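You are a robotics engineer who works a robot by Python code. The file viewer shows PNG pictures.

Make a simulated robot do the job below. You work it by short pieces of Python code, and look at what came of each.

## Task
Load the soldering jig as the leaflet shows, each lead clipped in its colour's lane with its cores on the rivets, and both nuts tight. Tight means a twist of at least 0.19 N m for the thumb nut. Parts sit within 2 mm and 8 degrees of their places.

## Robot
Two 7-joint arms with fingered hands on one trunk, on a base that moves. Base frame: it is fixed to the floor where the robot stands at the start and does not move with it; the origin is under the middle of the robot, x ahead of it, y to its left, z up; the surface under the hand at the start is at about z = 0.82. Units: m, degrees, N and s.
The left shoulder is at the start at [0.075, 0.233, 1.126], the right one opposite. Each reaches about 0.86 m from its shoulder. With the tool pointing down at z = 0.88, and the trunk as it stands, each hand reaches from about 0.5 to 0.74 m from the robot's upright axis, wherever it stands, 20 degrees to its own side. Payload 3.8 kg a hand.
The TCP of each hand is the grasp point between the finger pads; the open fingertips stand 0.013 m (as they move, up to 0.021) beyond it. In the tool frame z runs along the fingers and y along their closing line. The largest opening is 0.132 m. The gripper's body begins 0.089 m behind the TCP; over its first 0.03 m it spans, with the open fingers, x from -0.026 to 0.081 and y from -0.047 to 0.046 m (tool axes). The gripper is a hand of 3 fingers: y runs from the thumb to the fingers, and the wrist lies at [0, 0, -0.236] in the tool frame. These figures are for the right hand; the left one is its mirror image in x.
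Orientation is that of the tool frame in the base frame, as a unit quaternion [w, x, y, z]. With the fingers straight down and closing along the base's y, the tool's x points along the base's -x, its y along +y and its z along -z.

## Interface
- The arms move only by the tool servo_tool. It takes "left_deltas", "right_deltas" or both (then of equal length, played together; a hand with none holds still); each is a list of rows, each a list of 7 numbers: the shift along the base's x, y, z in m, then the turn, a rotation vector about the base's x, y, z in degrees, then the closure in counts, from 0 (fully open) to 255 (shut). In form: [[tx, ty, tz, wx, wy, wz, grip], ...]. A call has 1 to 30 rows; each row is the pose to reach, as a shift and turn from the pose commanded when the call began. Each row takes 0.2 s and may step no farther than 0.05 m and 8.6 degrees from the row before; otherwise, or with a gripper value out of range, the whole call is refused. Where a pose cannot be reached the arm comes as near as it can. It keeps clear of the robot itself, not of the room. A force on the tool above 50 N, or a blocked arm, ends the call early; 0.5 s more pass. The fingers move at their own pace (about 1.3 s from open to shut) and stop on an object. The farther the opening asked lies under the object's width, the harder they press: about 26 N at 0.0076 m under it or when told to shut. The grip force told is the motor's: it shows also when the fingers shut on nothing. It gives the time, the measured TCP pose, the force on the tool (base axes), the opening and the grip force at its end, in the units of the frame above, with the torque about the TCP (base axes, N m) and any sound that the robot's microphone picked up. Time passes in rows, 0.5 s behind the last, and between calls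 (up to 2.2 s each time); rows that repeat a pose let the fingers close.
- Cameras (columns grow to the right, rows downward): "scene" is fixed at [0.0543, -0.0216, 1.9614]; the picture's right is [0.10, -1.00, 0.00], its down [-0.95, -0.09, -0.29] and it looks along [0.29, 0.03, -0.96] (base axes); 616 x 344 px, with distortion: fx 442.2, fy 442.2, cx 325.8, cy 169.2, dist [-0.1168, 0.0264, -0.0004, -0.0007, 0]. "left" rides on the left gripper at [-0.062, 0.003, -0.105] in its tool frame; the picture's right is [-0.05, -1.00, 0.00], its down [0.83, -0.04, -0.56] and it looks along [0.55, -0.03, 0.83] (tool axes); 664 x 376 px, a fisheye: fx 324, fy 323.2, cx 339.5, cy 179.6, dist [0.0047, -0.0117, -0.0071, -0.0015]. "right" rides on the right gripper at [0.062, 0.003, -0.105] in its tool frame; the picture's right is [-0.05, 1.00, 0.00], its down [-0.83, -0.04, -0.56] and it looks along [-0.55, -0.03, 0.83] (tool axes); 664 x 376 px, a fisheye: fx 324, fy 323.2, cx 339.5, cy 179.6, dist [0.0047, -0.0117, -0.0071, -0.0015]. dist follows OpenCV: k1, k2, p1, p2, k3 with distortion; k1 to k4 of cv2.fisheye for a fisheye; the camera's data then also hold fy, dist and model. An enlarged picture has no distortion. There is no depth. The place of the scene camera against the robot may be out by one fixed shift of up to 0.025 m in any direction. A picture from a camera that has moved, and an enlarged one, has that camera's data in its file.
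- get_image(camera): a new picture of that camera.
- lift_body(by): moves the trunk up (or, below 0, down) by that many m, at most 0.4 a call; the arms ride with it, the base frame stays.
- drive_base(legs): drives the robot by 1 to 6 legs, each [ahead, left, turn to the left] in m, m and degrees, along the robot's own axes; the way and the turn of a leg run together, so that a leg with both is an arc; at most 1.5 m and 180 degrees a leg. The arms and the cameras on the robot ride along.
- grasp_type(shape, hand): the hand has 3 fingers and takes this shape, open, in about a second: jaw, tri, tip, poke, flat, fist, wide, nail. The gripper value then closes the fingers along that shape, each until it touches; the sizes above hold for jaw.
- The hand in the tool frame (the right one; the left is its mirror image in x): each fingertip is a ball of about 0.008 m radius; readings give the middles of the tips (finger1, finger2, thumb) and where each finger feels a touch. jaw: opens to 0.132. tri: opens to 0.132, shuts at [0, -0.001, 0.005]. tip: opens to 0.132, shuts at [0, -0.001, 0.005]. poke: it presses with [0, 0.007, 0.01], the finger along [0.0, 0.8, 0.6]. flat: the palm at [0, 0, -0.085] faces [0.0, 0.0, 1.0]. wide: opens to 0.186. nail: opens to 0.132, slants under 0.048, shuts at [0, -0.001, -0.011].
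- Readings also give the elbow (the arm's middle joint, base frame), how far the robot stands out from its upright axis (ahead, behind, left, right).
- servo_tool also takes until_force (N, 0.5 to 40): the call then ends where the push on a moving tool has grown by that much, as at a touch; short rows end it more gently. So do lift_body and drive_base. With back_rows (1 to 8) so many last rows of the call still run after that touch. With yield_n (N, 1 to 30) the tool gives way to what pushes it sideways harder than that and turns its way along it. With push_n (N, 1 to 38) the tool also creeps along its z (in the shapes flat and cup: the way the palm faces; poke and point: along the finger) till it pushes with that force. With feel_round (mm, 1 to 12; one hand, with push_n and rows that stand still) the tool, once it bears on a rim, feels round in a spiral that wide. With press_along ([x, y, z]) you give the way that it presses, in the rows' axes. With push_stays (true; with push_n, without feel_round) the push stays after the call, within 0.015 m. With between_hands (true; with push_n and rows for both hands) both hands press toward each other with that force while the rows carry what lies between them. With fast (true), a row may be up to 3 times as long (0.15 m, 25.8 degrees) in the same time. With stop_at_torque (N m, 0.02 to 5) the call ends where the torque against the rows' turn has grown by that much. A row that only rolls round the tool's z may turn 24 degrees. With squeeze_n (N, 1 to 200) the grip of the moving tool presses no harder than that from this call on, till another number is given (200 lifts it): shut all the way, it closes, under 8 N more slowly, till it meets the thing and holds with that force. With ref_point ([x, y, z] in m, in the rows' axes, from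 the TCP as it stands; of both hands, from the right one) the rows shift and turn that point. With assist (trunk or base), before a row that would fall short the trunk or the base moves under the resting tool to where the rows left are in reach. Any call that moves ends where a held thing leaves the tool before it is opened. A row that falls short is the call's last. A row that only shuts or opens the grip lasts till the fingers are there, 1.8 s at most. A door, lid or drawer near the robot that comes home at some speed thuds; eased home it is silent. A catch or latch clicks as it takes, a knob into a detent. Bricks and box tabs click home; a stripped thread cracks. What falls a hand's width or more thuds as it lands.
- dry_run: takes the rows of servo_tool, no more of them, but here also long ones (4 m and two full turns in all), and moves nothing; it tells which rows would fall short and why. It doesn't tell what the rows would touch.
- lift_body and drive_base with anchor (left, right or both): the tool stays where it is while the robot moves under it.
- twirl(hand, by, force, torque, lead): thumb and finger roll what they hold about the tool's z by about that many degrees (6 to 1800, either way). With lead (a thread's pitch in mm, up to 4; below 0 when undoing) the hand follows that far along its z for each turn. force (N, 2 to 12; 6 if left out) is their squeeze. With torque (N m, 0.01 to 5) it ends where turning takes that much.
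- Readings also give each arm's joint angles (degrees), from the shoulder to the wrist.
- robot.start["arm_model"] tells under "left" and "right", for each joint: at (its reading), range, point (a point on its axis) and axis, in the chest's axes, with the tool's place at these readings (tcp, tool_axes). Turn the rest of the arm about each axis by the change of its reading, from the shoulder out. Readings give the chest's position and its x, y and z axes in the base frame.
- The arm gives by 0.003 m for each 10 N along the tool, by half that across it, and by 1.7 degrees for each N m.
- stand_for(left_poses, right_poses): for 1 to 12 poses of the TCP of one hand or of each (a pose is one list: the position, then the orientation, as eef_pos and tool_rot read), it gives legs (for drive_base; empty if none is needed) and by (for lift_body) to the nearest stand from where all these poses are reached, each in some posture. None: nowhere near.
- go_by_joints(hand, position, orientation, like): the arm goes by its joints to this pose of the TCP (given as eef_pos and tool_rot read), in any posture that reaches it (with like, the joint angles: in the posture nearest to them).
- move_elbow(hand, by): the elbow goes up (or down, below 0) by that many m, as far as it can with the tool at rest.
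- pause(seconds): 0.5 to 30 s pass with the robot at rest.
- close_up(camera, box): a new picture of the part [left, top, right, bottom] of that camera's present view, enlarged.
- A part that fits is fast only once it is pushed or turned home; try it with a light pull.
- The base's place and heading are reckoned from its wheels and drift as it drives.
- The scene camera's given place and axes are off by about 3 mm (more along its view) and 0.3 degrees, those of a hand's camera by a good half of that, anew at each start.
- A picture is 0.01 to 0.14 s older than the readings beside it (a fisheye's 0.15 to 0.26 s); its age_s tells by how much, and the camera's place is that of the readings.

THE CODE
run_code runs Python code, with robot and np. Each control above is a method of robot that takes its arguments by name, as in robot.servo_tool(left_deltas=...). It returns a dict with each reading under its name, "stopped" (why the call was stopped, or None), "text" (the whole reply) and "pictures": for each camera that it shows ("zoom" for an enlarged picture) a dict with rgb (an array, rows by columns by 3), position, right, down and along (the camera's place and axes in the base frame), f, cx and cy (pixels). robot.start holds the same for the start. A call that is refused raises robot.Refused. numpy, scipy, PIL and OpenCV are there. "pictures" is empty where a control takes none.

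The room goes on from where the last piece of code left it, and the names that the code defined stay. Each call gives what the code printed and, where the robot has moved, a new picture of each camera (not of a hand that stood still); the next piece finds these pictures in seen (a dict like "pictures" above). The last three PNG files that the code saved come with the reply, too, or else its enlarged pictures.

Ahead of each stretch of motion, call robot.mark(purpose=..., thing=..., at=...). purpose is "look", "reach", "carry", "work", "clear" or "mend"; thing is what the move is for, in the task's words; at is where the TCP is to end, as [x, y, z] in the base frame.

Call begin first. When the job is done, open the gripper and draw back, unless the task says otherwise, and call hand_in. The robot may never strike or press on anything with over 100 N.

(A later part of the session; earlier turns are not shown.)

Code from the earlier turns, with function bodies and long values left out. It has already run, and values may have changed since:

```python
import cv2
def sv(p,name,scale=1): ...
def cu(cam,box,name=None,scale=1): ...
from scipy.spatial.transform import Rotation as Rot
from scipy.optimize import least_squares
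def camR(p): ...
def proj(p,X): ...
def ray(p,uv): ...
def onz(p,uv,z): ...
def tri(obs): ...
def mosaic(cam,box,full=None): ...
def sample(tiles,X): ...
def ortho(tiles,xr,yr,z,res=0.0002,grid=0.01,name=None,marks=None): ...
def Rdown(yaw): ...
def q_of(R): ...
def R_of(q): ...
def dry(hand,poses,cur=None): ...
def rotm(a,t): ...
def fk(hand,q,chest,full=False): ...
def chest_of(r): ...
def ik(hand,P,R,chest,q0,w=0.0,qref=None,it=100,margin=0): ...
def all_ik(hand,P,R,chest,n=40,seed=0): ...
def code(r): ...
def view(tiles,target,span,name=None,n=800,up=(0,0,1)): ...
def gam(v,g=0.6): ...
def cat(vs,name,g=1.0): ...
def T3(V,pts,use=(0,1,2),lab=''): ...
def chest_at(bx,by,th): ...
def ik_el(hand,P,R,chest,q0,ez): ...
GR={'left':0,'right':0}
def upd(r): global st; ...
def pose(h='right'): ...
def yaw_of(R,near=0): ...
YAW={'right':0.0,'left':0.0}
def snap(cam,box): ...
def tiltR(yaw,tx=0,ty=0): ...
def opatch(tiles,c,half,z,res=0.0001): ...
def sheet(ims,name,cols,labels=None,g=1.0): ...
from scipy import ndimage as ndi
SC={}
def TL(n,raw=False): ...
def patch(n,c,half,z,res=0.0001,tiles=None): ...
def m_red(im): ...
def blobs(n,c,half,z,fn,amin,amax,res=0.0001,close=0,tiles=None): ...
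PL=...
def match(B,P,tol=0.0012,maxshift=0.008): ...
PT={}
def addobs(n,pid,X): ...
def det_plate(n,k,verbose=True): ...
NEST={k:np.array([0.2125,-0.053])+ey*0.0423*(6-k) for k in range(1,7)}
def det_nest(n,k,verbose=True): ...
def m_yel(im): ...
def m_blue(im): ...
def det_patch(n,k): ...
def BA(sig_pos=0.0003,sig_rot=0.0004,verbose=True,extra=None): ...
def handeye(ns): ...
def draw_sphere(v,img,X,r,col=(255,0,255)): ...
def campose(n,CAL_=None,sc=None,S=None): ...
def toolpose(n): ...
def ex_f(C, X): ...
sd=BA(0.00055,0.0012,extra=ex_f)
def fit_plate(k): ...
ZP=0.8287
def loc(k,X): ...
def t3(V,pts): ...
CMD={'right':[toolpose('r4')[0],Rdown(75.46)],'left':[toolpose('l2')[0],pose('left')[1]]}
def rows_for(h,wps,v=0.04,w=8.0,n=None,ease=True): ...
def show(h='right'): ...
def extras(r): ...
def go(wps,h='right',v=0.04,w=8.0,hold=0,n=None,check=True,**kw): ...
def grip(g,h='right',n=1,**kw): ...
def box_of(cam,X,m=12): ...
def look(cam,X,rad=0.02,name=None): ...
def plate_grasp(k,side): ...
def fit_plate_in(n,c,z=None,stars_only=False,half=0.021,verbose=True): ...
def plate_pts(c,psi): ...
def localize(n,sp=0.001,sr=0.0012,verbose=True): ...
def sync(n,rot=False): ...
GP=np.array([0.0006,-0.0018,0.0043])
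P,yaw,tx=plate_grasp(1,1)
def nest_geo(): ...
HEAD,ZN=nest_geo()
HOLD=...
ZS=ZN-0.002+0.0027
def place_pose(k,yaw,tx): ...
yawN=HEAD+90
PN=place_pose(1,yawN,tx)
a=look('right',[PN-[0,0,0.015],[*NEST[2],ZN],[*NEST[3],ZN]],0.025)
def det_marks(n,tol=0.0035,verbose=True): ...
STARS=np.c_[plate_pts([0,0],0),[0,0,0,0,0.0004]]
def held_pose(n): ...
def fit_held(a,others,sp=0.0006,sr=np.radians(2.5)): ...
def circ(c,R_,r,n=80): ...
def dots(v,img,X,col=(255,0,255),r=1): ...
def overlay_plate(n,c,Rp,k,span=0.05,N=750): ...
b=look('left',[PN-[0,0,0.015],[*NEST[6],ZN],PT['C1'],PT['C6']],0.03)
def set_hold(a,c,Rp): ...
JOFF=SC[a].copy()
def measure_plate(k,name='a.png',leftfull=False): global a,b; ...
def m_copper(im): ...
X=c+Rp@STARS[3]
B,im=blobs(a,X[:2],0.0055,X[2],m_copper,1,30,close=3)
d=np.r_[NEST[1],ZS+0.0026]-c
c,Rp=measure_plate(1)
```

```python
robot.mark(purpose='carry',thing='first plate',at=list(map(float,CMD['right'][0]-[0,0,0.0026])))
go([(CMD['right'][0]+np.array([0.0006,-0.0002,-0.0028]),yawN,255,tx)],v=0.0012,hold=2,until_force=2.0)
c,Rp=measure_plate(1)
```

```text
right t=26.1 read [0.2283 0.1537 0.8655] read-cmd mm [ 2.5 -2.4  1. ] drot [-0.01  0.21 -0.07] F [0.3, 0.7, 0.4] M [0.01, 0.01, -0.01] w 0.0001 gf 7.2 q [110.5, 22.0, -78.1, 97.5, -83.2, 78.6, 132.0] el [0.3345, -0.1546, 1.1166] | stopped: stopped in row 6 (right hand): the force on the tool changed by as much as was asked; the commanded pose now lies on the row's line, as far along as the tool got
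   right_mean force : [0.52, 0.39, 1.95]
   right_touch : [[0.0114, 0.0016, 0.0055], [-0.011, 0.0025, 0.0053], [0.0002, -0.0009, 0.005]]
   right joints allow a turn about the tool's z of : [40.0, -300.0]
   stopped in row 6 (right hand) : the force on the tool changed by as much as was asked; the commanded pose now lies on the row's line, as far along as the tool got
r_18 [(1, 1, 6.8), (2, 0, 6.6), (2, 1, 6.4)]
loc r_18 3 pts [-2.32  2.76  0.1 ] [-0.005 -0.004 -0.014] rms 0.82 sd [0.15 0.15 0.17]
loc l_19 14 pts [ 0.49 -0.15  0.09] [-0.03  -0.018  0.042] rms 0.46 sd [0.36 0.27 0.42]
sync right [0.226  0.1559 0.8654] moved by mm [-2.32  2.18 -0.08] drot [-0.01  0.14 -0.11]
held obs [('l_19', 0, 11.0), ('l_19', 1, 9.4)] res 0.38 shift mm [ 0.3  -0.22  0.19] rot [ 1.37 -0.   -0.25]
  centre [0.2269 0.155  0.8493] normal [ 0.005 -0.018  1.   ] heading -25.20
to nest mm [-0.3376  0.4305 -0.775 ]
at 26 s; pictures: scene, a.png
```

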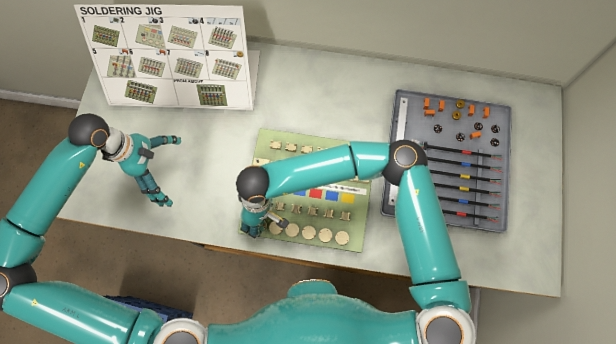

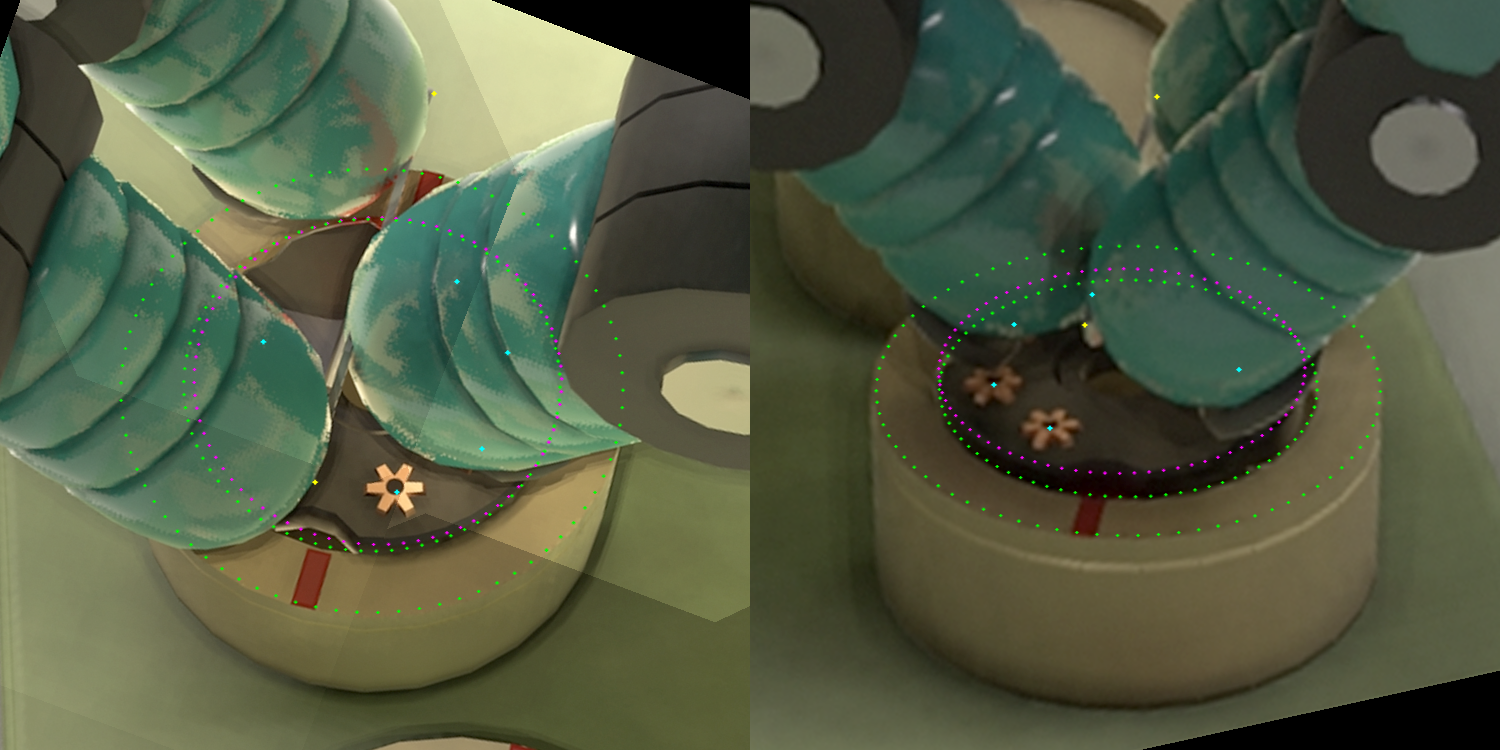

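```python
robot.mark(purpose='clear',thing='first plate',at=list(map(float,CMD['right'][0]+[0,0,0.025])))
p0=CMD['right'][0]
grip(228,n=2)
go([(p0+[0,0,0.025],yawN,228,tx)],v=0.012,hold=1)
def measure_seated(k,name='a.png'):
    global a,b
    X0=np.r_[NEST[k],ZN]; nb=[j for j in (k-1,k+1) if 1<=j<=6]
    a=look('right',[X0]+[[*NEST[j],ZN] for j in nb if (j>k)==(YAW['right']<150)],0.022); SC[a]=JOFF.copy(); det_marks(a); localize(a,0.004); sync(a)
    lb=b; b=look('left',[X0,PT['C1'],PT['C6'],[*NEST[1],ZN]],0.025); SC[b]=SC[lb].copy(); det_marks(b,verbose=False); localize(b,0.002,0.002)
    set_hold(a,np.r_[NEST[k],ZS],Rot.from_euler('z',HEAD,degrees=True).as_matrix())
    c,Rp=fit_held(a,[b],sp=0.002,sr=0.1); print('off nest mm',(c-np.r_[NEST[k],ZS])*1e3)
    sheet([overlay_plate(a,c,Rp,k),overlay_plate(b,c,Rp,k)],name,2); return c,Rp
def fit_held(a,others,sp=0.0006,sr=np.radians(2.5)):
    c,Rp=held_pose(a); ob=[]
    for n in [a]+others:
        for i in range(5):
            X=c+Rp@STARS[i]; B,_=blobs(n,X[:2],0.0055,X[2],m_copper,7.0 if n[0]=='r' else 8.5,16,close=3)
            if len(B):
                d=np.linalg.norm(B[:,:2]-X[:2],axis=1); j=d.argmin()
                if d[j]<0.0028 and (i<4 or B[j,2]>10):
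                    p,_=campose(n); v=np.array([B[j,0],B[j,1],X[2]])-p; ob.append((n,i,p,v/np.linalg.norm(v),B[j,2]))
    def f(x):
        R2=Rot.from_rotvec(x[3:]).as_matrix()@Rp
        return np.r_[np.concatenate([np.cross(c+x[:3]+R2@STARS[i]-p,v)/(0.0001 if n[0]=='r' else 0.00018)/(2 if i==4 else 1) for n,i,p,v,_ in ob]+[np.zeros(1)]),x[:3]/sp,x[3:]/sr]
    s=least_squares(f,np.zeros(6),x_scale=1e-3); R2=Rot.from_rotvec(s.x[3:]).as_matrix()@Rp
    print('held obs',[(o[0],o[1],round(float(o[4]),1)) for o in ob],'res',np.abs(s.fun[:-6]).max().round(2),'shift mm',(s.x[:3]*1e3).round(2),'rot',np.degrees(s.x[3:]).round(2))
    print('  centre',c+s.x[:3],'normal',R2[:,2].round(3),'heading %.2f'%np.degrees(np.arctan2(R2[1,0],R2[0,0])))
    return c+s.x[:3],R2
HOLD0={k:v.copy() for k,v in HOLD.items()}
c,Rp=measure_seated(1)
```

```text
right t=27.6 read [0.2283 0.1538 0.8651] read-cmd mm [ 2.3 -2.1 -0.3] drot [-0.01  0.21 -0.07] F [-0.4, 0.2, 0.3] M [0.03, -0.03, 0.03] w 0.0153 gf 0.0 q [110.4, 21.9, -78.1, 97.5, -83.3, 78.6, 132.0] el [0.3345, -0.1546, 1.1166] | stopped: None
   right_mean force : [-0.06, 0.06, 0.44]
   right joints allow a turn about the tool's z of : [40.0, -300.0]
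   tips [[0.012, 0.0156, 0.0052], [-0.012, 0.015, 0.004], [0.0, -0.0169, 0.0034]]
right t=28.6 read [0.2269 0.1525 0.8886] read-cmd mm [ 0.9 -3.4 -1.8] drot [-0.04  0.06 -0.08] F [-0.4, 0.3, -0.7] M [0.01, -0.01, 0.01] w 0.0152 gf 0.0 q [112.5, 22.7, -76.1, 97.8, -81.0, 80.4, 132.3] el [0.3348, -0.1559, 1.1316] | stopped: None
   right joints allow a turn about the tool's z of : [40.0, -300.0]
r_20 [(1, 0, 6.9), (1, 1, 6.8), (2, 0, 6.8), (2, 1, 6.6)]
loc r_20 4 pts [-1.63  4.03 -2.5 ] [-0.005  0.001  0.028] rms 0.39 sd [0.17 0.16 0.16]
sync right [0.2257 0.1558 0.887 ] moved by mm [-0.25 -0.08 -3.37] drot [ 0.    0.07 -0.12]
loc l_21 15 pts [ 0.32 -0.05  0.33] [-0.024  0.05   0.053] rms 0.54 sd [0.3  0.22 0.35]
held obs [('r_20', 0, 8.7), ('r_20', 1, 8.3), ('r_20', 2, 7.9), ('r_20', 3, 7.9), ('r_20', 4, 10.6), ('l_21', 0, 10.2), ('l_21', 1, 10.6), ('l_21', 2, 11.1), ('l_21', 4, 13.0)] res 0.39 shift mm [ 0.35 -0.14  0.97] rot [-0.39  0.72 -1.02]
  centre [0.2269 0.1553 0.8495] normal [0.013 0.007 1.   ] heading -26.12
off nest mm [ 0.3543 -0.1423  0.9742]
at 29 s; pictures: scene, right, a.png
```

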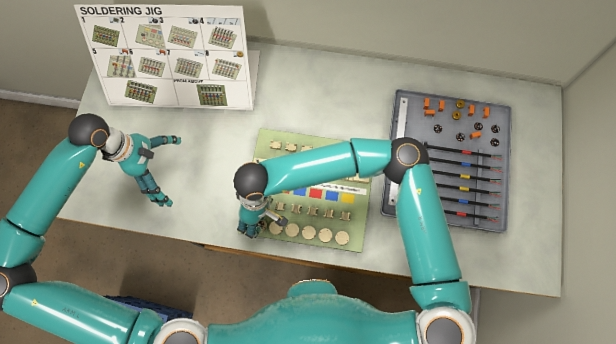

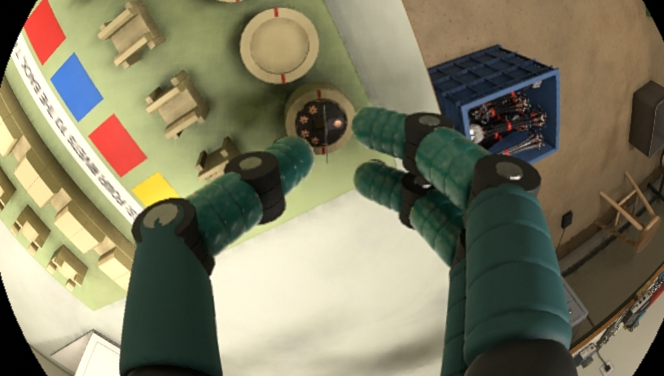

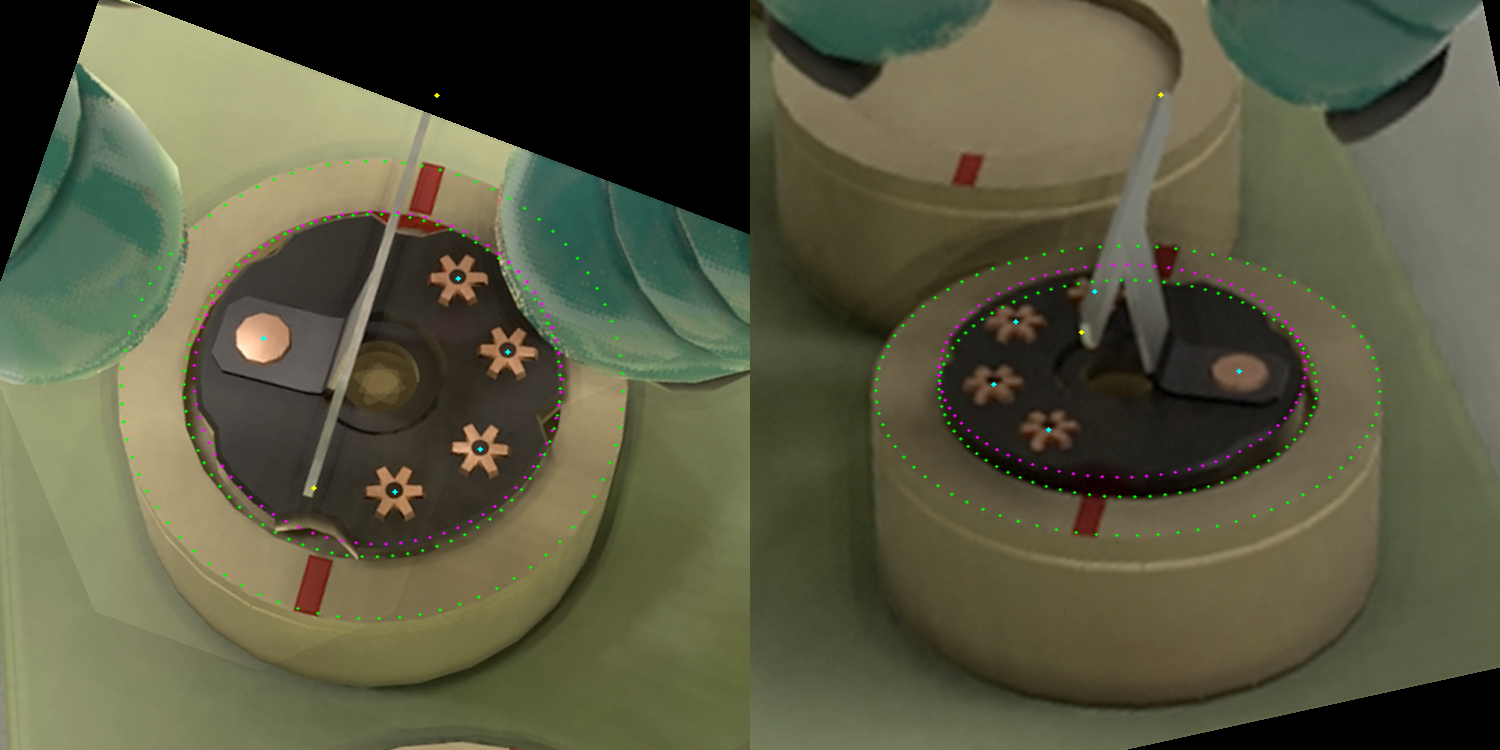

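```python
ZS=0.8494
c1=[0.524,-0.393,0.84]
VA=[view(TL(n),c1,0.06,n=600) for n in ['r0','r1','s0','l0']]
sheet([v['rgb'] for v in VA],'a.png',2,g=0.7)
ortho(TL('s0'),(0.49,0.64),(-0.50,-0.22),0.8465,0.0002,0.01,'b.png')
```

```text
at 29 s; pictures: a.png, b.png
```

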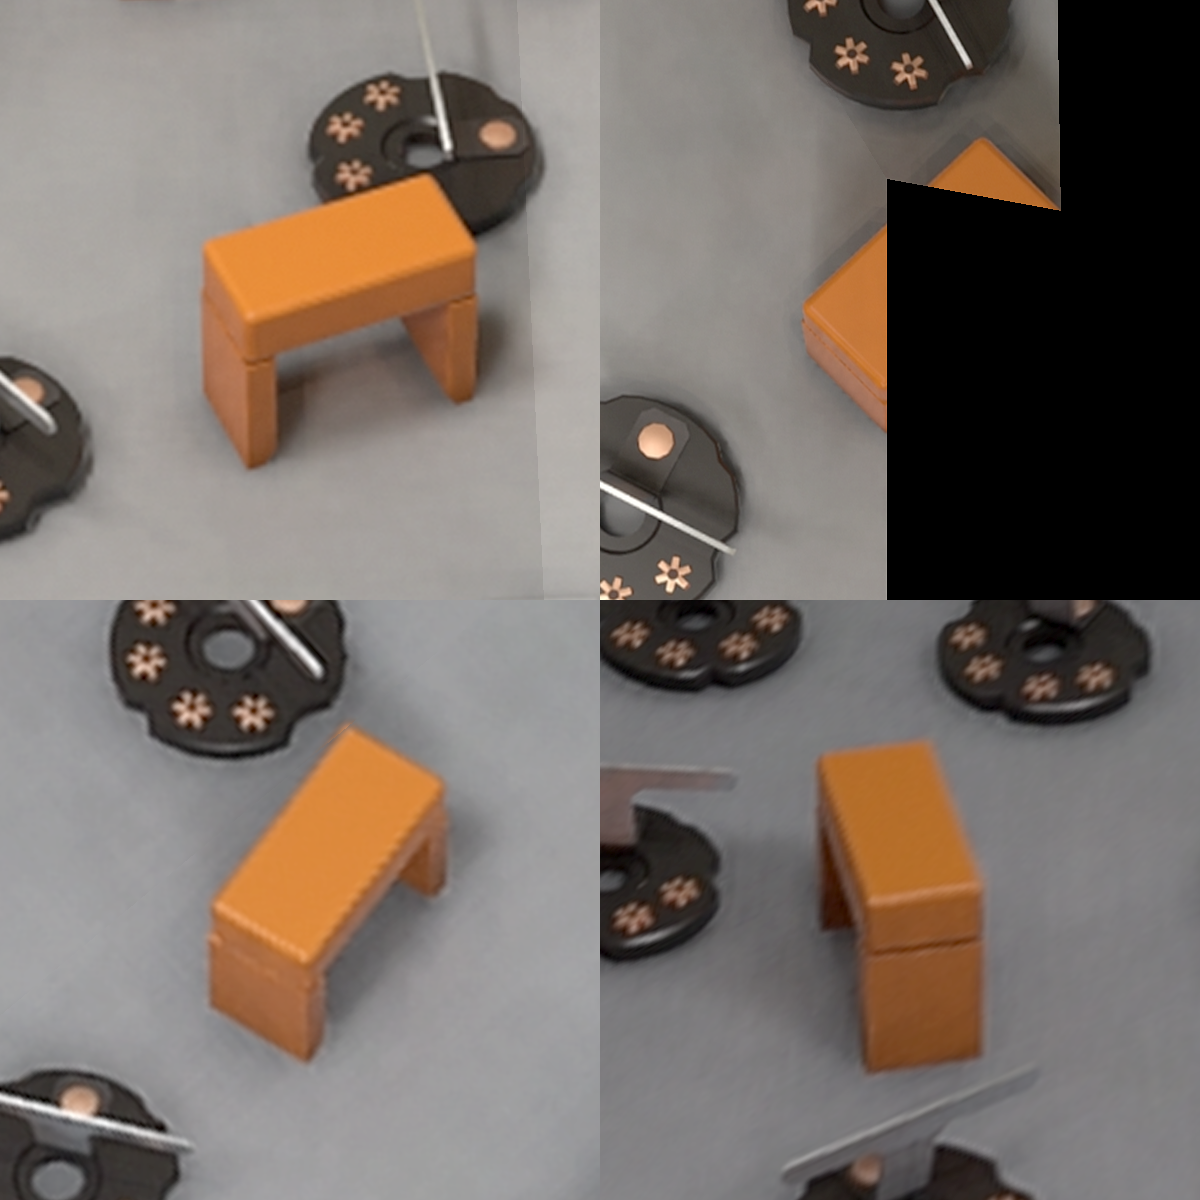

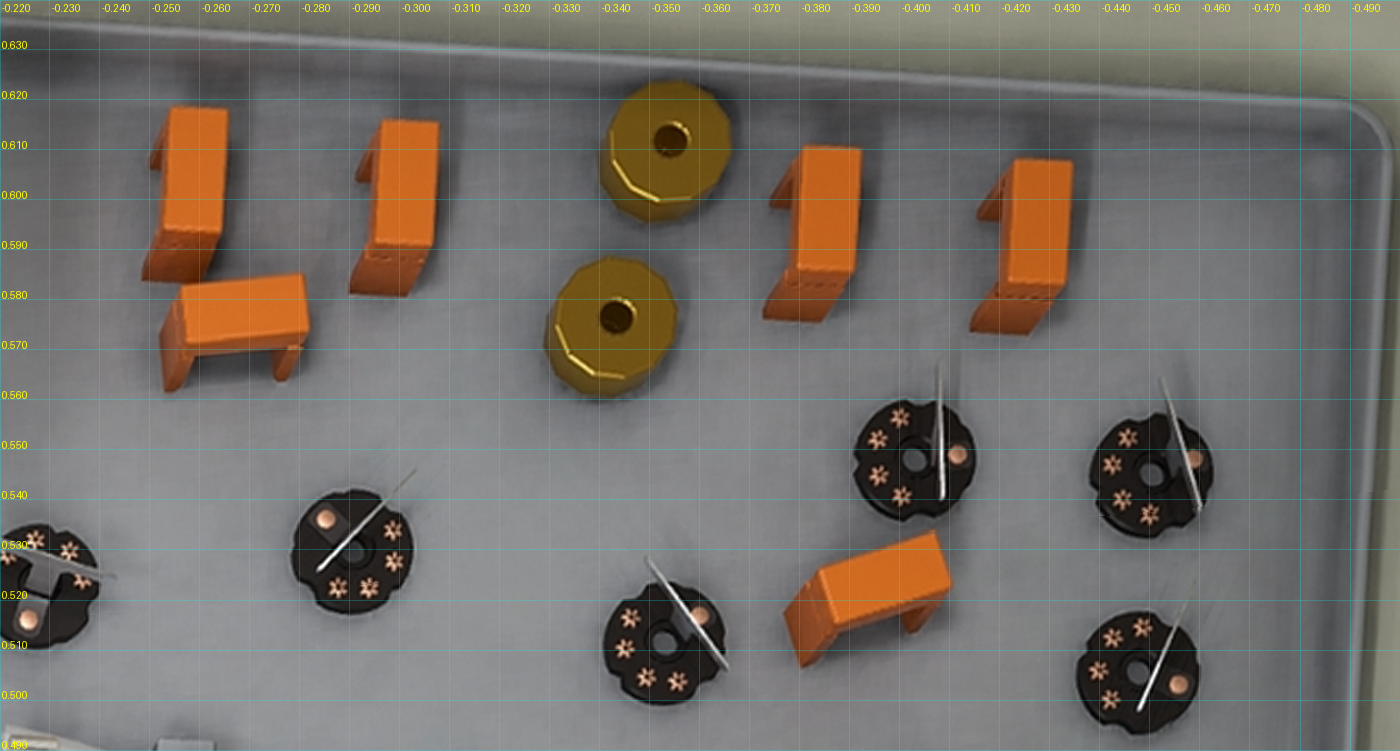

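```python
CP={}
for lab,pts in {'top near-left':[(247,321),None,(305,362),(383,284)],'top far-left':[(205,243),(203,313),(213,305),(268,299)],'top far-right':[(428,174),(383,137),(348,125),(218,156)],'top near-right':[(476,244),None,(446,183),(331,141)],
  'foot near-left':[(250,467),None,(307,461),(382,455)],'foot far-left':[(204,388),None,(210,402),(268,469)],'seam near-left':[(248,361),None,None,(382,340)]}.items():
    X,res=t3(VA,pts); CP[lab]=X; print(lab,X,(res*1e3).round(2))
print(np.linalg.norm(CP['top far-left']-CP['top far-right']),np.linalg.norm(CP['top far-left']-CP['top near-left']))
```

```text
top near-left [ 0.5151 -0.387   0.8471] [0.29 0.19 0.3 ]
top far-left [ 0.5258 -0.3835  0.8472] [0.24 0.43 0.04 0.43]
top far-right [ 0.5337 -0.4069  0.8468] [0.01 0.11 0.13 0.03]
top near-right [ 0.5224 -0.4103  0.8473] [0.34 0.16 0.21]
foot near-left [ 0.5151 -0.3871  0.8253] [0.09 0.05 0.08]
foot far-left [ 0.5263 -0.3834  0.8257] [0.04 0.05 0.03]
seam near-left [ 0.5154 -0.387   0.8405] [0.17 0.17]
0.02465956554674657 0.011201393334077983
at 29 s; pictures: none, as the robot has not moved
```

```python
OFF={'tray':np.array([-0.0004,0.0003,-0.0002]),'jig':np.array([-0.0022,0.0028,0.0003])}; REG=['jig']
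def region(r):
    CMD['right'][0]=CMD['right'][0]+OFF[r]-OFF[REG[0]]; REG[0]=r
CMD['right'][0]=p0+[0,0,0.025]
def det_plate(n,k,verbose=True):
    c=PL[k]; B,im=blobs(n,c[:2],0.019,ZP,m_copper,3,20,close=3)
    if len(B)<2: print('plate',k,'not seen',B); return 0
    m=match(B,plate_pts(c[:2],c[2]))
    if len(m)<2: print('plate',k,'no match',B); return 0
    full=np.max([B[j,2] for i,j in m if i<4]); cnt=0
    for i,j in m:
        if i<4 and B[j,2]<0.8*full: continue
        if i==4 and B[j,2]<max(9.0,full): continue
        addobs(n,'P%d_%d'%(k,i),[B[j,0],B[j,1],ZP]); cnt+=1
    if verbose: print(n,k,[(i,round(float(B[j,2]),1)) for i,j in m])
    return cnt
def ideal_plate(k):
    for i,u in enumerate(plate_pts(PL[k][:2],PL[k][2])): PT['P%d_%d'%(k,i)]=np.r_[u,ZP+(0.0004 if i==4 else 0)]; sd['P%d_%d'%(k,i)]=np.zeros(3)
for k in range(2,7): ideal_plate(k)
def plate_grasp(k,side):
    c=PL[k]; a_=np.radians(c[2]); X=np.array([c[0]-0.0002*np.cos(a_),c[1]-0.0002*np.sin(a_),ZP+0.0115])
    yaw=(c[2]+(90 if side>0 else 270))%360; tx=-11 if side>0 else 8.5
    return X-tiltR(yaw,tx).apply(GP),yaw,tx
def look_plate(k,P,sp=0.003):
    global a
    a=look('right',[[PL[k][0],PL[k][1],ZP],P],0.02); n=det_plate(a,k)
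    if n>=2: localize(a,sp); sync(a)
    v=view(TL(a),[PL[k][0],PL[k][1],ZP+0.006],0.06,n=700); sv(gam(v,0.7),'a.png'); return n
def to_plate(k,side,g=228):
    global P,yaw,tx
    region('tray'); P,yaw,tx=plate_grasp(k,side); p0=CMD['right'][0]; y0=YAW['right']; t0=(Rdown(y0).inv()*CMD['right'][1]).as_rotvec(degrees=True)[0]
    robot.mark(purpose='reach',thing='plate',at=list(map(float,P)))
    u=(P-p0)[:2]; u=u/np.linalg.norm(u)
    A=np.r_[p0[:2]+0.04*u,0.925]; B=np.r_[P[:2]-0.04*u,0.915]
    go([(A,y0+0.08*(yaw-y0),g,t0),(B,y0+0.92*(yaw-y0),g,tx),(P+[0,0,0.022],yaw,g,tx)],v=0.042,w=8.3,hold=3)
    return look_plate(k,P)
to_plate(6,1)
```

```text
right t=32.9 read [ 0.5127 -0.4568  0.8673] read-cmd mm [ 0.5 -0.9  0.5] drot [-0.1   0.21 -0.02] F [1.2, 0.1, -0.1] M [0.0, 0.0, -0.03] w 0.0152 gf 0.0 q [86.7, 81.9, -70.2, 71.5, -91.3, 89.3, -46.8] el [0.2423, -0.4832, 1.1358] | stopped: None
   right_mean force : [0.19, -0.08, 0.28]
   right joints allow a turn about the tool's z of : [220.0, -120.0]
r_22 6 [(2, 7.4), (3, 7.4), (4, 8.2)]
loc r_22 2 pts [-1.47 -3.99 -0.1 ] [-0.004  0.002  0.008] rms 0.54 sd [0.54 0.25 1.32]
sync right [ 0.5114 -0.4613  0.8666] moved by mm [-0.76 -5.37 -0.16] drot [-0.14  0.2  -0.07]
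at 33 s; pictures: scene, right, a.png
```

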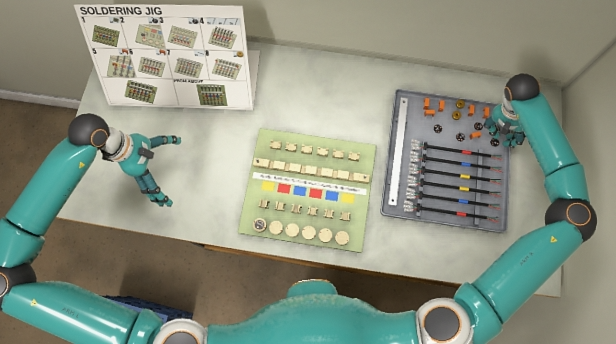

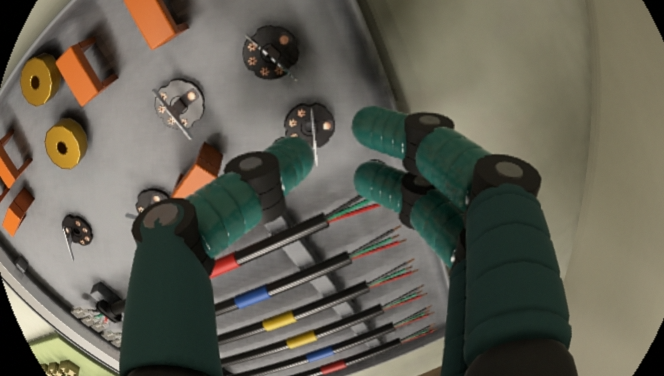

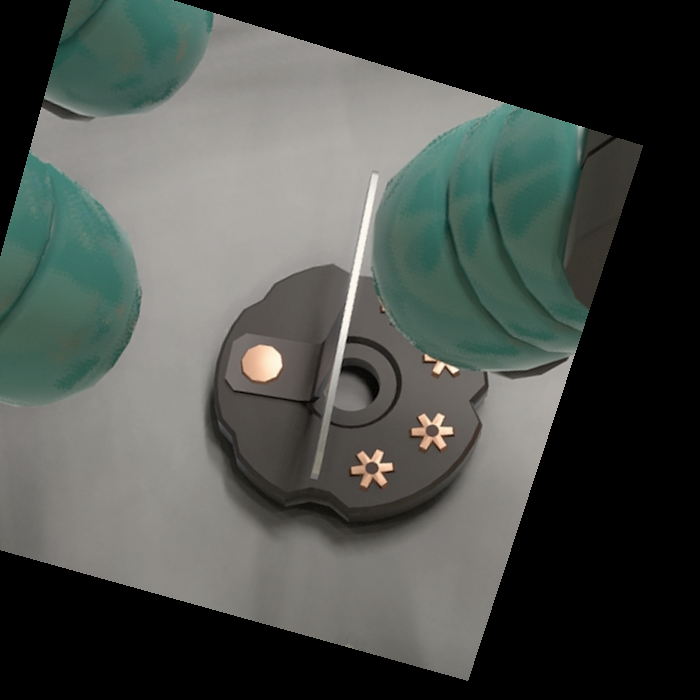

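```python
def det_plate(n,k,verbose=True):
    c=PL[k]; B,im=blobs(n,c[:2],0.019,ZP,m_copper,3,20,close=3)
    if len(B)<2: print('plate',k,'not seen'); return 0
    m=match(B,plate_pts(c[:2],c[2]))
    if len(m)<2 or min(i for i,j in m)==4: print('plate',k,'no match',B); return 0
    full=np.max([B[j,2] for i,j in m if i<4]); cnt=0
    for i,j in m:
        if i<4 and B[j,2]<max(0.8*full,6.5): continue
        if i==4 and B[j,2]<max(7.5,1.05*full): continue
        addobs(n,'P%d_%d'%(k,i),[B[j,0],B[j,1],ZP]); cnt+=1
    if verbose: print(n,k,[(i,round(float(B[j,2]),1)) for i,j in m])
    return cnt
LEFT=[2,3,4,5,6]
def look_plate(k,P,sp=0.003,init=None):
    global a
    g=robot.get_image(camera='right')['pictures']['right']
    vis=[j for j in LEFT if j==k or (np.hypot(PL[j][0]-PL[k][0],PL[j][1]-PL[k][1])<0.075 and 15<proj(g,[PL[j][0],PL[j][1],ZP])[0,1]<135)]
    a=look('right',[[PL[j][0],PL[j][1],ZP] for j in vis]+[P],0.02)
    if init is not None: SC[a]=init.copy()
    n=0
    for j in vis:
        m=det_plate(a,j); n+=m
    if n>=2: localize(a,sp,0.003); sync(a)
    v=view(TL(a),[PL[k][0],PL[k][1],ZP+0.006],0.06,n=700); img=gam(v,0.7).copy(); dots(v,img,np.array([PT['P%d_%d'%(k,i)] for i in range(5)]),(0,255,255),2); sv(img,'a.png'); return n
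look_plate(6,P,init=SC[a])
```

```text
r_23 4 [(1, 7.1), (2, 6.6), (4, 8.0)]
r_23 5 [(0, 3.4), (1, 7.2), (2, 7.2), (3, 6.9), (4, 9.9)]
r_23 6 [(2, 7.4), (3, 7.4), (4, 7.9)]
loc r_23 10 pts [-1.34 -4.34 -0.32] [0.148 0.057 0.043] rms 1.92 sd [0.34 0.32 0.2 ]
sync right [ 0.5115 -0.4614  0.8665] moved by mm [ 0.03 -0.12 -0.14] drot [-0.03  0.1  -0.13]
at 33 s; pictures: a.png
```

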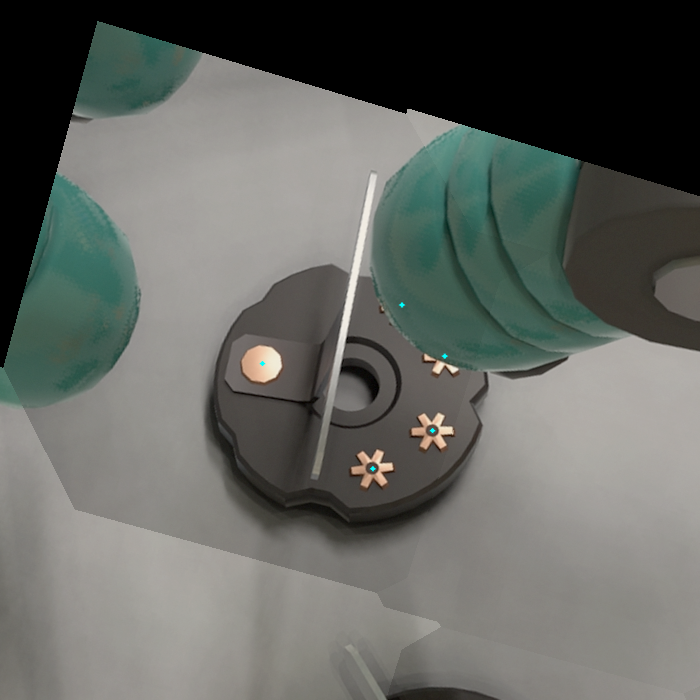

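```python
def down_to_plate(k,g=228):
    p0=CMD['right'][0]
    go([(np.r_[P[:2],p0[2]-0.007],yaw,g,tx),(P,yaw,g,tx)],v=0.008,w=5,hold=3)
    n=look_plate(k,P,init=SC.get(a)); d=P-CMD['right'][0]; print('rest mm (tool axes)',(tiltR(yaw,tx).inv().apply(d)*1e3).round(2)); return d
d=down_to_plate(6)
```

```text
right t=34.4 read [ 0.5127 -0.4506  0.8448] read-cmd mm [0.5 5.3 0. ] drot [-0.1   0.21 -0.02] F [-0.2, 0.8, -0.4] M [-0.01, 0.0, 0.02] w 0.0152 gf 0.1 q [84.9, 80.6, -70.6, 71.7, -91.9, 87.1, -45.6] el [0.2482, -0.4808, 1.129] | stopped: None
   right_mean force : [-0.24, 0.15, 0.07]
   right joints allow a turn about the tool's z of : [210.0, -120.0]
r_24 4 [(0, 4.4), (1, 6.0), (2, 5.7), (3, 5.2), (4, 10.2)]
r_24 5 [(0, 7.3), (1, 6.8), (2, 7.0), (3, 7.1), (4, 10.3)]
r_24 6 [(0, 5.0), (2, 7.6), (3, 7.3), (4, 8.9)]
loc r_24 9 pts [-1.17 -4.42 -0.3 ] [-0.01   0.134 -0.093] rms 1.82 sd [0.27 0.31 0.19]
sync right [ 0.5112 -0.4551  0.8449] moved by mm [-0.96  0.76  0.13] drot [-0.21  0.07  0.04]
rest mm (tool axes) [1.18 0.28 0.19]
at 34 s; pictures: scene, right, a.png
```

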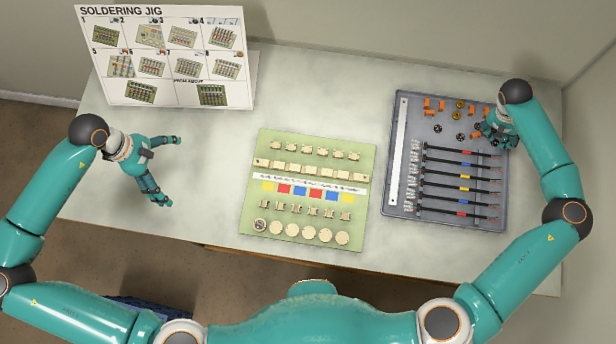

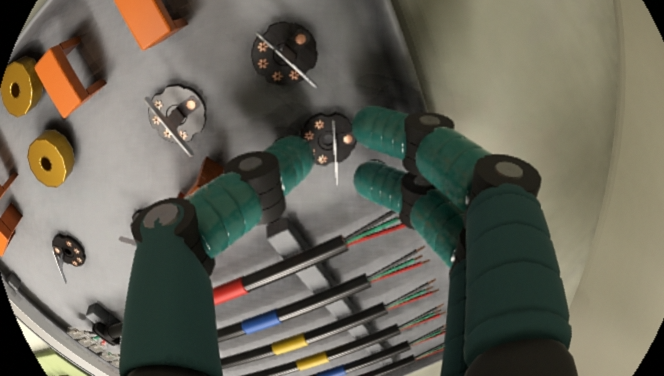

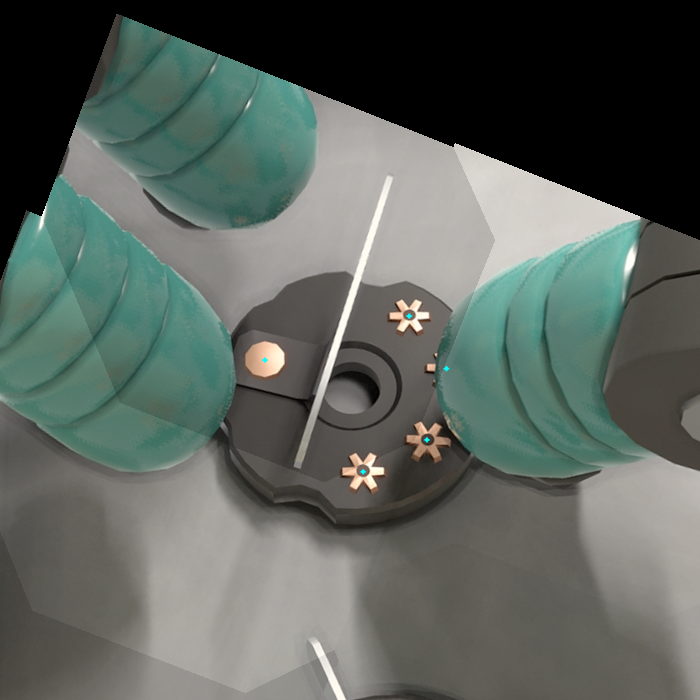

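```python
def pinch_plate(k):
    global a
    d=P-CMD['right'][0]
    if np.linalg.norm(d)>0.0006: rows,K=rows_for('right',[(P,yaw,GR['right'],tx)]); rows=rows+[rows[-1]]; CMD['right'][0]=P.copy()
    else: rows=[[0,0,0,0,0,0,255]]
    last=rows[-1][:6]+[255]
    rows=rows+[last]*3 if rows[-1][6]!=255 else [last]*3
    r=upd(robot.servo_tool(right_deltas=rows,squeeze_n=7)); GR['right']=255; show(); extras(r)
    LEFT.remove(k); prev=SC.get(a)
    g=robot.get_image(camera='right')['pictures']['right']
    vis=[j for j in LEFT if (np.hypot(PL[j][0]-PL[k][0],PL[j][1]-PL[k][1])<0.075 and 15<proj(g,[PL[j][0],PL[j][1],ZP])[0,1]<135)]
    a=look('right',[[PL[j][0],PL[j][1],ZP] for j in vis+[k]]+[P],0.02); SC[a]=prev.copy()
    n=sum(det_plate(a,j) for j in vis)
    if n>=3: localize(a,0.003,0.002); sync(a)
    else:
        p,_=toolpose(a); SC[a][:3]+=CMD['right'][0]-p
    set_hold(a,np.array([PL[k][0],PL[k][1],ZP]),Rot.from_euler('z',PL[k][2],degrees=True).as_matrix())
    c,Rp=fit_held(a,[],sp=0.0006,sr=0.005); set_hold(a,c,Rp); print('HOLD',HOLD['t'])
    v=view(TL(a),c+[0,0,0.006],0.06,n=700); img=gam(v,0.7).copy(); dots(v,img,c+STARS@Rp.T,(0,255,255),2); dots(v,img,circ(c-Rp[:,2]*0.0003,Rp,0.0122)); sv(img,'a.png')
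pinch_plate(6)
```

```text
right t=36.1 read [ 0.5154 -0.4521  0.8464] read-cmd mm [3.2 3.8 1.6] drot [-0.1   0.21 -0.02] F [-1.5, -0.4, 0.4] M [0.0, -0.01, -0.03] w 0.0 gf 7.7 q [84.9, 80.5, -70.6, 71.3, -91.9, 87.1, -45.9] el [0.2449, -0.4785, 1.1307] | stopped: None
   right_mean force : [-0.32, -0.13, 0.18]
   right_touch : [[0.0115, 0.0026, 0.0048], [-0.0123, 0.0014, 0.0056], [-0.0006, -0.0016, 0.0052]]
   right joints allow a turn about the tool's z of : [210.0, -120.0]
r_25 4 [(0, 4.9), (1, 5.5), (2, 5.6), (3, 5.4), (4, 7.7)]
r_25 5 [(0, 6.5), (1, 6.9), (2, 7.3), (3, 7.2), (4, 10.6)]
loc r_25 6 pts [-2.02 -3.16 -1.  ] [-0.009  0.016  0.093] rms 1.68 sd [0.24 0.23 0.19]
sync right [ 0.5123 -0.4562  0.8448] moved by mm [ 0.11 -0.29  0.01] drot [-0.16  0.2  -0.13]
held obs [('r_25', 3, 7.9)] res 0.05 shift mm [-0.17 -0.04  0.08] rot [-0. -0. -0.]
  centre [ 0.513  -0.4551  0.8288] normal [-0.  0.  1.] heading 66.41
HOLD [ 0.0002 -0.0043  0.0154]
at 36 s; pictures: scene, right, a.png
```

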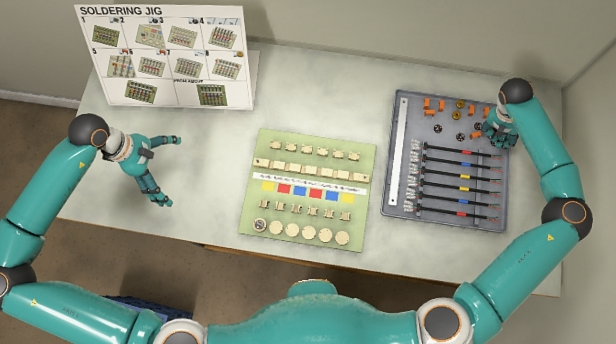

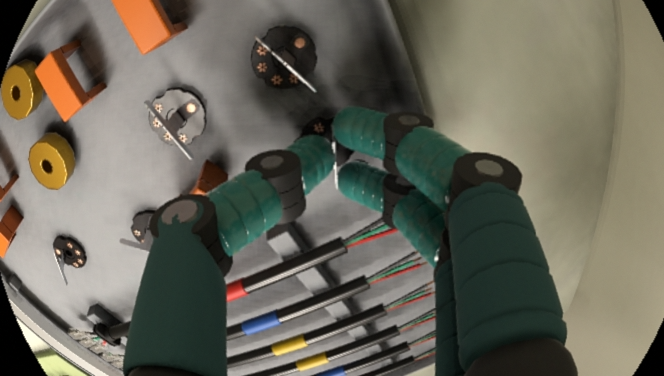

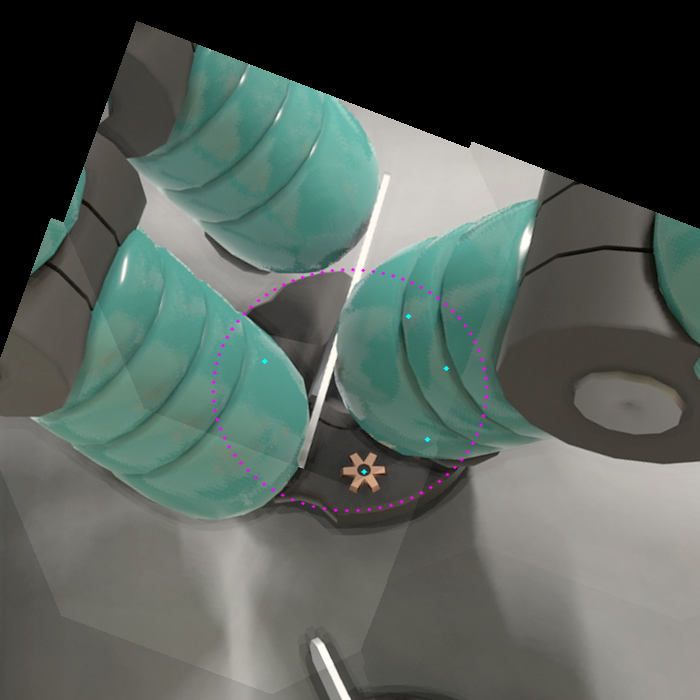

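```python
def measure_plate(k,name='a.png'):
    global a,b
    nb=[j for j in (k-1,k+1) if 1<=j<=6]; X0=np.r_[NEST[k],ZN]
    extra=[[*NEST[j],ZN] for j in nb if (j>k)==(YAW['right']<150)]
    a=look('right',[X0,X0+[0,0,0.016]]+extra,0.022); SC[a]=JOFF.copy()
    det_marks(a,tol=0.005); localize(a,0.003); 
    b=look('left',[X0,X0+[0,0,0.016],PT['C1'],PT['C6'],[*NEST[1],ZN],[*NEST[6],ZN]],0.022); SC[b]=LOFF.copy(); det_marks(b,verbose=False); localize(b,0.002,0.002); LOFF[:]=SC[b]
    sync(a); JOFF[:3]=0.5*JOFF[:3]+0.5*SC[a][:3]
    c,Rp=fit_held(a,[b]); print('to nest mm',(np.r_[NEST[k],ZS]-c)*1e3)
    sheet([overlay_plate(a,c,Rp,k),overlay_plate(b,c,Rp,k)],name,2)
    return c,Rp
LOFF=SC[b].copy(); JOFF=np.r_[OFF['jig'],0,0,0]
def carry_plate(k,toff):
    global yawN,PN
    OFF['tray']=np.array(toff); OFF['jig']=JOFF[:3].copy(); region('jig')
    yawN=HEAD+(90 if tx<0 else 270); PN=np.r_[NEST[k],ZS]-tiltR(yawN,tx).apply(HOLD['t'])
    robot.mark(purpose='carry',thing='plate',at=list(map(float,PN)))
    p0=CMD['right'][0]; y0=YAW['right']; u=(PN-p0)[:2]; u=u/np.linalg.norm(u)
    go([(p0+[0,0,0.022],y0,255,tx),(np.r_[p0[:2]+0.05*u,0.918],y0+0.1*(yawN-y0),255,tx),(np.r_[PN[:2]-0.05*u,0.918],y0+0.92*(yawN-y0),255,tx),(PN+[0,0,0.02],yawN,255,tx),(PN+[0,0,0.007],yawN,255,tx)],v=0.04,w=8.3,hold=3)
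    return measure_plate(k)
c,Rp=carry_plate(2,[-0.0015,-0.004,-0.0004])
```

```text
right t=40.5 read [0.2233 0.1122 0.8735] read-cmd mm [ 0.5 -1.8  1.1] drot [-0.04  0.07 -0.24] F [-0.4, -0.3, -0.5] M [0.01, 0.01, 0.0] w 0.0 gf 7.2 q [108.1, 28.6, -76.1, 106.9, -84.0, 80.0, 134.5] el [0.3405, -0.1934, 1.1168] | stopped: None
   right_mean force : [0.35, -0.27, -0.6]
   right_touch : [[0.011, 0.0017, 0.0053], [-0.0109, 0.001, 0.0053], [0.0, -0.0017, 0.0051]]
   right joints allow a turn about the tool's z of : [40.0, -300.0]
r_26 [(2, 1, 6.6), (3, 0, 6.5), (3, 1, 6.3)]
loc r_26 3 pts [-1.72  3.04  0.11] [-0.001 -0.001  0.023] rms 0.63 sd [0.16 0.16 0.18]
loc l_27 12 pts [0.26 0.21 0.31] [-0.054 -0.001  0.036] rms 0.57 sd [0.31 0.23 0.36]
sync right [0.2214 0.1147 0.8739] moved by mm [-1.31  0.71  1.51] drot [-0.04  0.03 -0.29]
held obs [('r_26', 3, 7.9), ('l_27', 0, 13.1), ('l_27', 1, 12.3)] res 0.36 shift mm [ 0.43 -0.16  0.31] rot [ 0.15 -0.58 -0.19]
  centre [0.223  0.1138 0.8582] normal [-0.014 -0.005  1.   ] heading -25.17
to nest mm [ 0.8765 -0.5671 -8.8235]
at 41 s; pictures: scene, right, a.png
```

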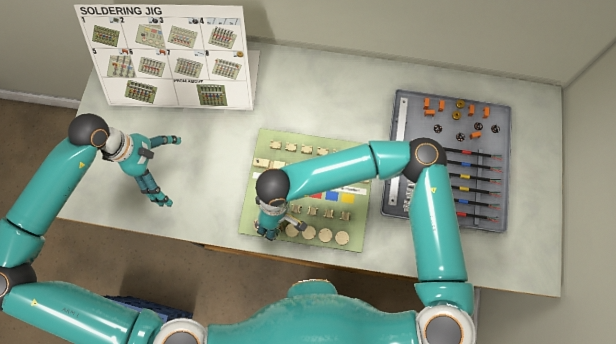

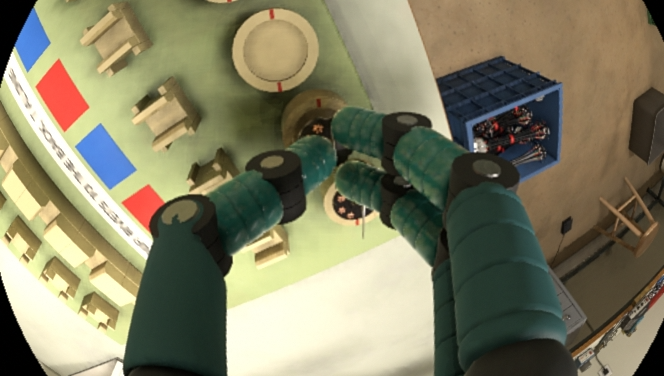

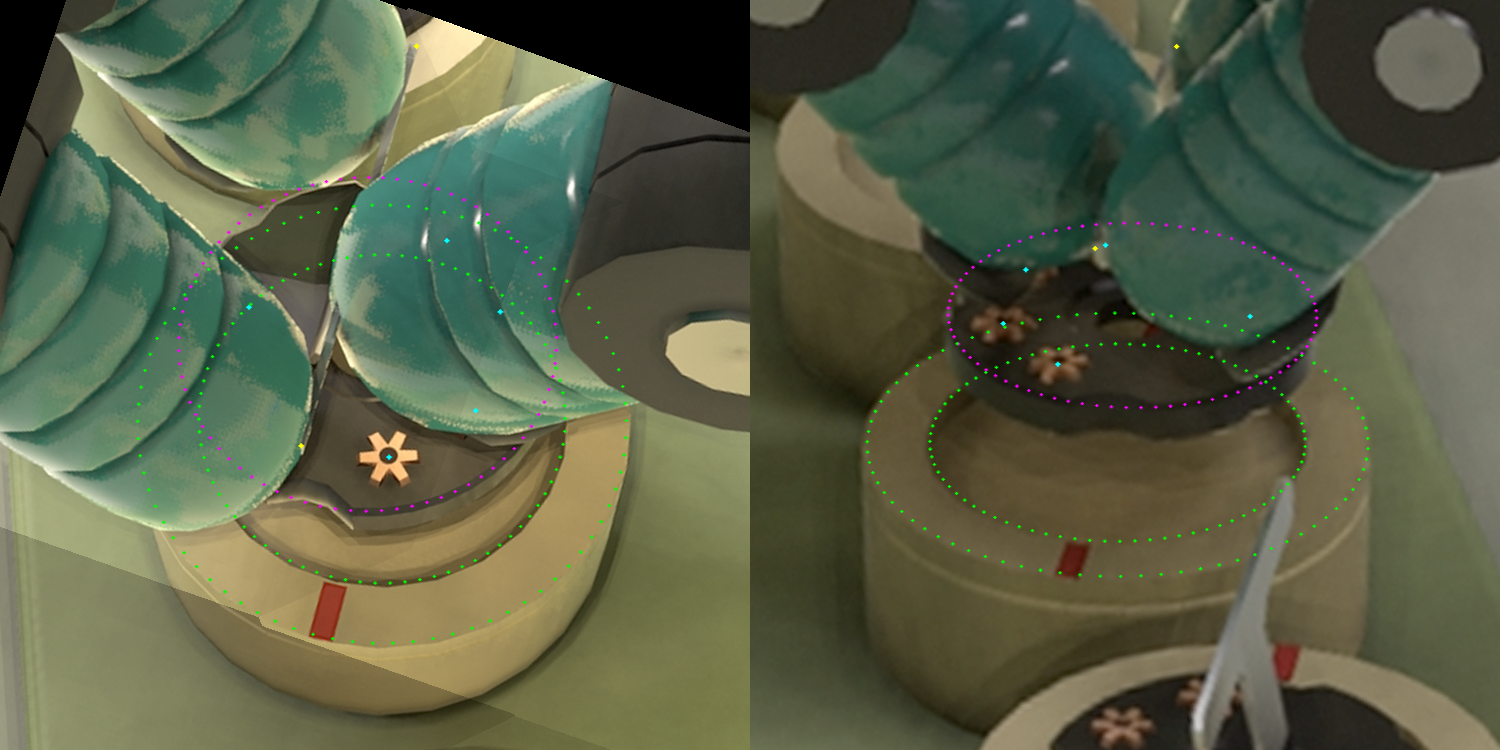

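```python
def step_plate(k,c,Rp,h,gain=1.0,**kw):
    set_hold(a,c,Rp); d=np.r_[NEST[k],ZS+h]-c; d[:2]*=gain
    r=go([(CMD['right'][0]+d,yawN,255,tx)],hold=3,**kw)
    return measure_plate(k)
c,Rp=step_plate(2,c,Rp,0.003,0.5,v=0.004)
```

```text
right t=41.6 read [0.2245 0.1111 0.8672] read-cmd mm [ 2.6 -3.3 -0.9] drot [-0.04  0.07 -0.24] F [-0.6, 0.5, -0.8] M [-0.01, 0.02, 0.01] w 0.0 gf 7.5 q [107.5, 28.5, -76.6, 106.7, -84.7, 79.6, 134.1] el [0.3424, -0.1979, 1.1146] | stopped: None
   right_mean force : [-0.05, 0.09, -0.25]
   right_touch : [[0.0108, 0.0011, 0.0051], [-0.0116, 0.0001, 0.0052], [-0.0004, -0.0015, 0.0048]]
   right joints allow a turn about the tool's z of : [40.0, -300.0]
r_28 [(2, 1, 6.7), (3, 0, 6.5), (3, 1, 6.3)]
loc r_28 3 pts [-1.67  2.69  0.09] [0.    0.001 0.036] rms 0.65 sd [0.15 0.15 0.17]
loc l_29 14 pts [0.36 0.19 0.1 ] [-0.063 -0.049  0.056] rms 0.49 sd [0.3  0.22 0.36]
sync right [0.2232 0.114  0.8673] moved by mm [ 1.31 -0.42 -0.77] drot [-0.05 -0.01 -0.31]
held obs [('r_28', 3, 7.9), ('l_29', 0, 12.3), ('l_29', 1, 11.7)] res 0.59 shift mm [ 0.04  0.02 -0.01] rot [ 0.35  0.21 -0.18]
  centre [0.2248 0.1131 0.8516] normal [-0.01  -0.012  1.   ] heading -25.35
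to nest mm [-0.9181  0.1063 -2.2215]
at 42 s; pictures: scene, right, a.png
```

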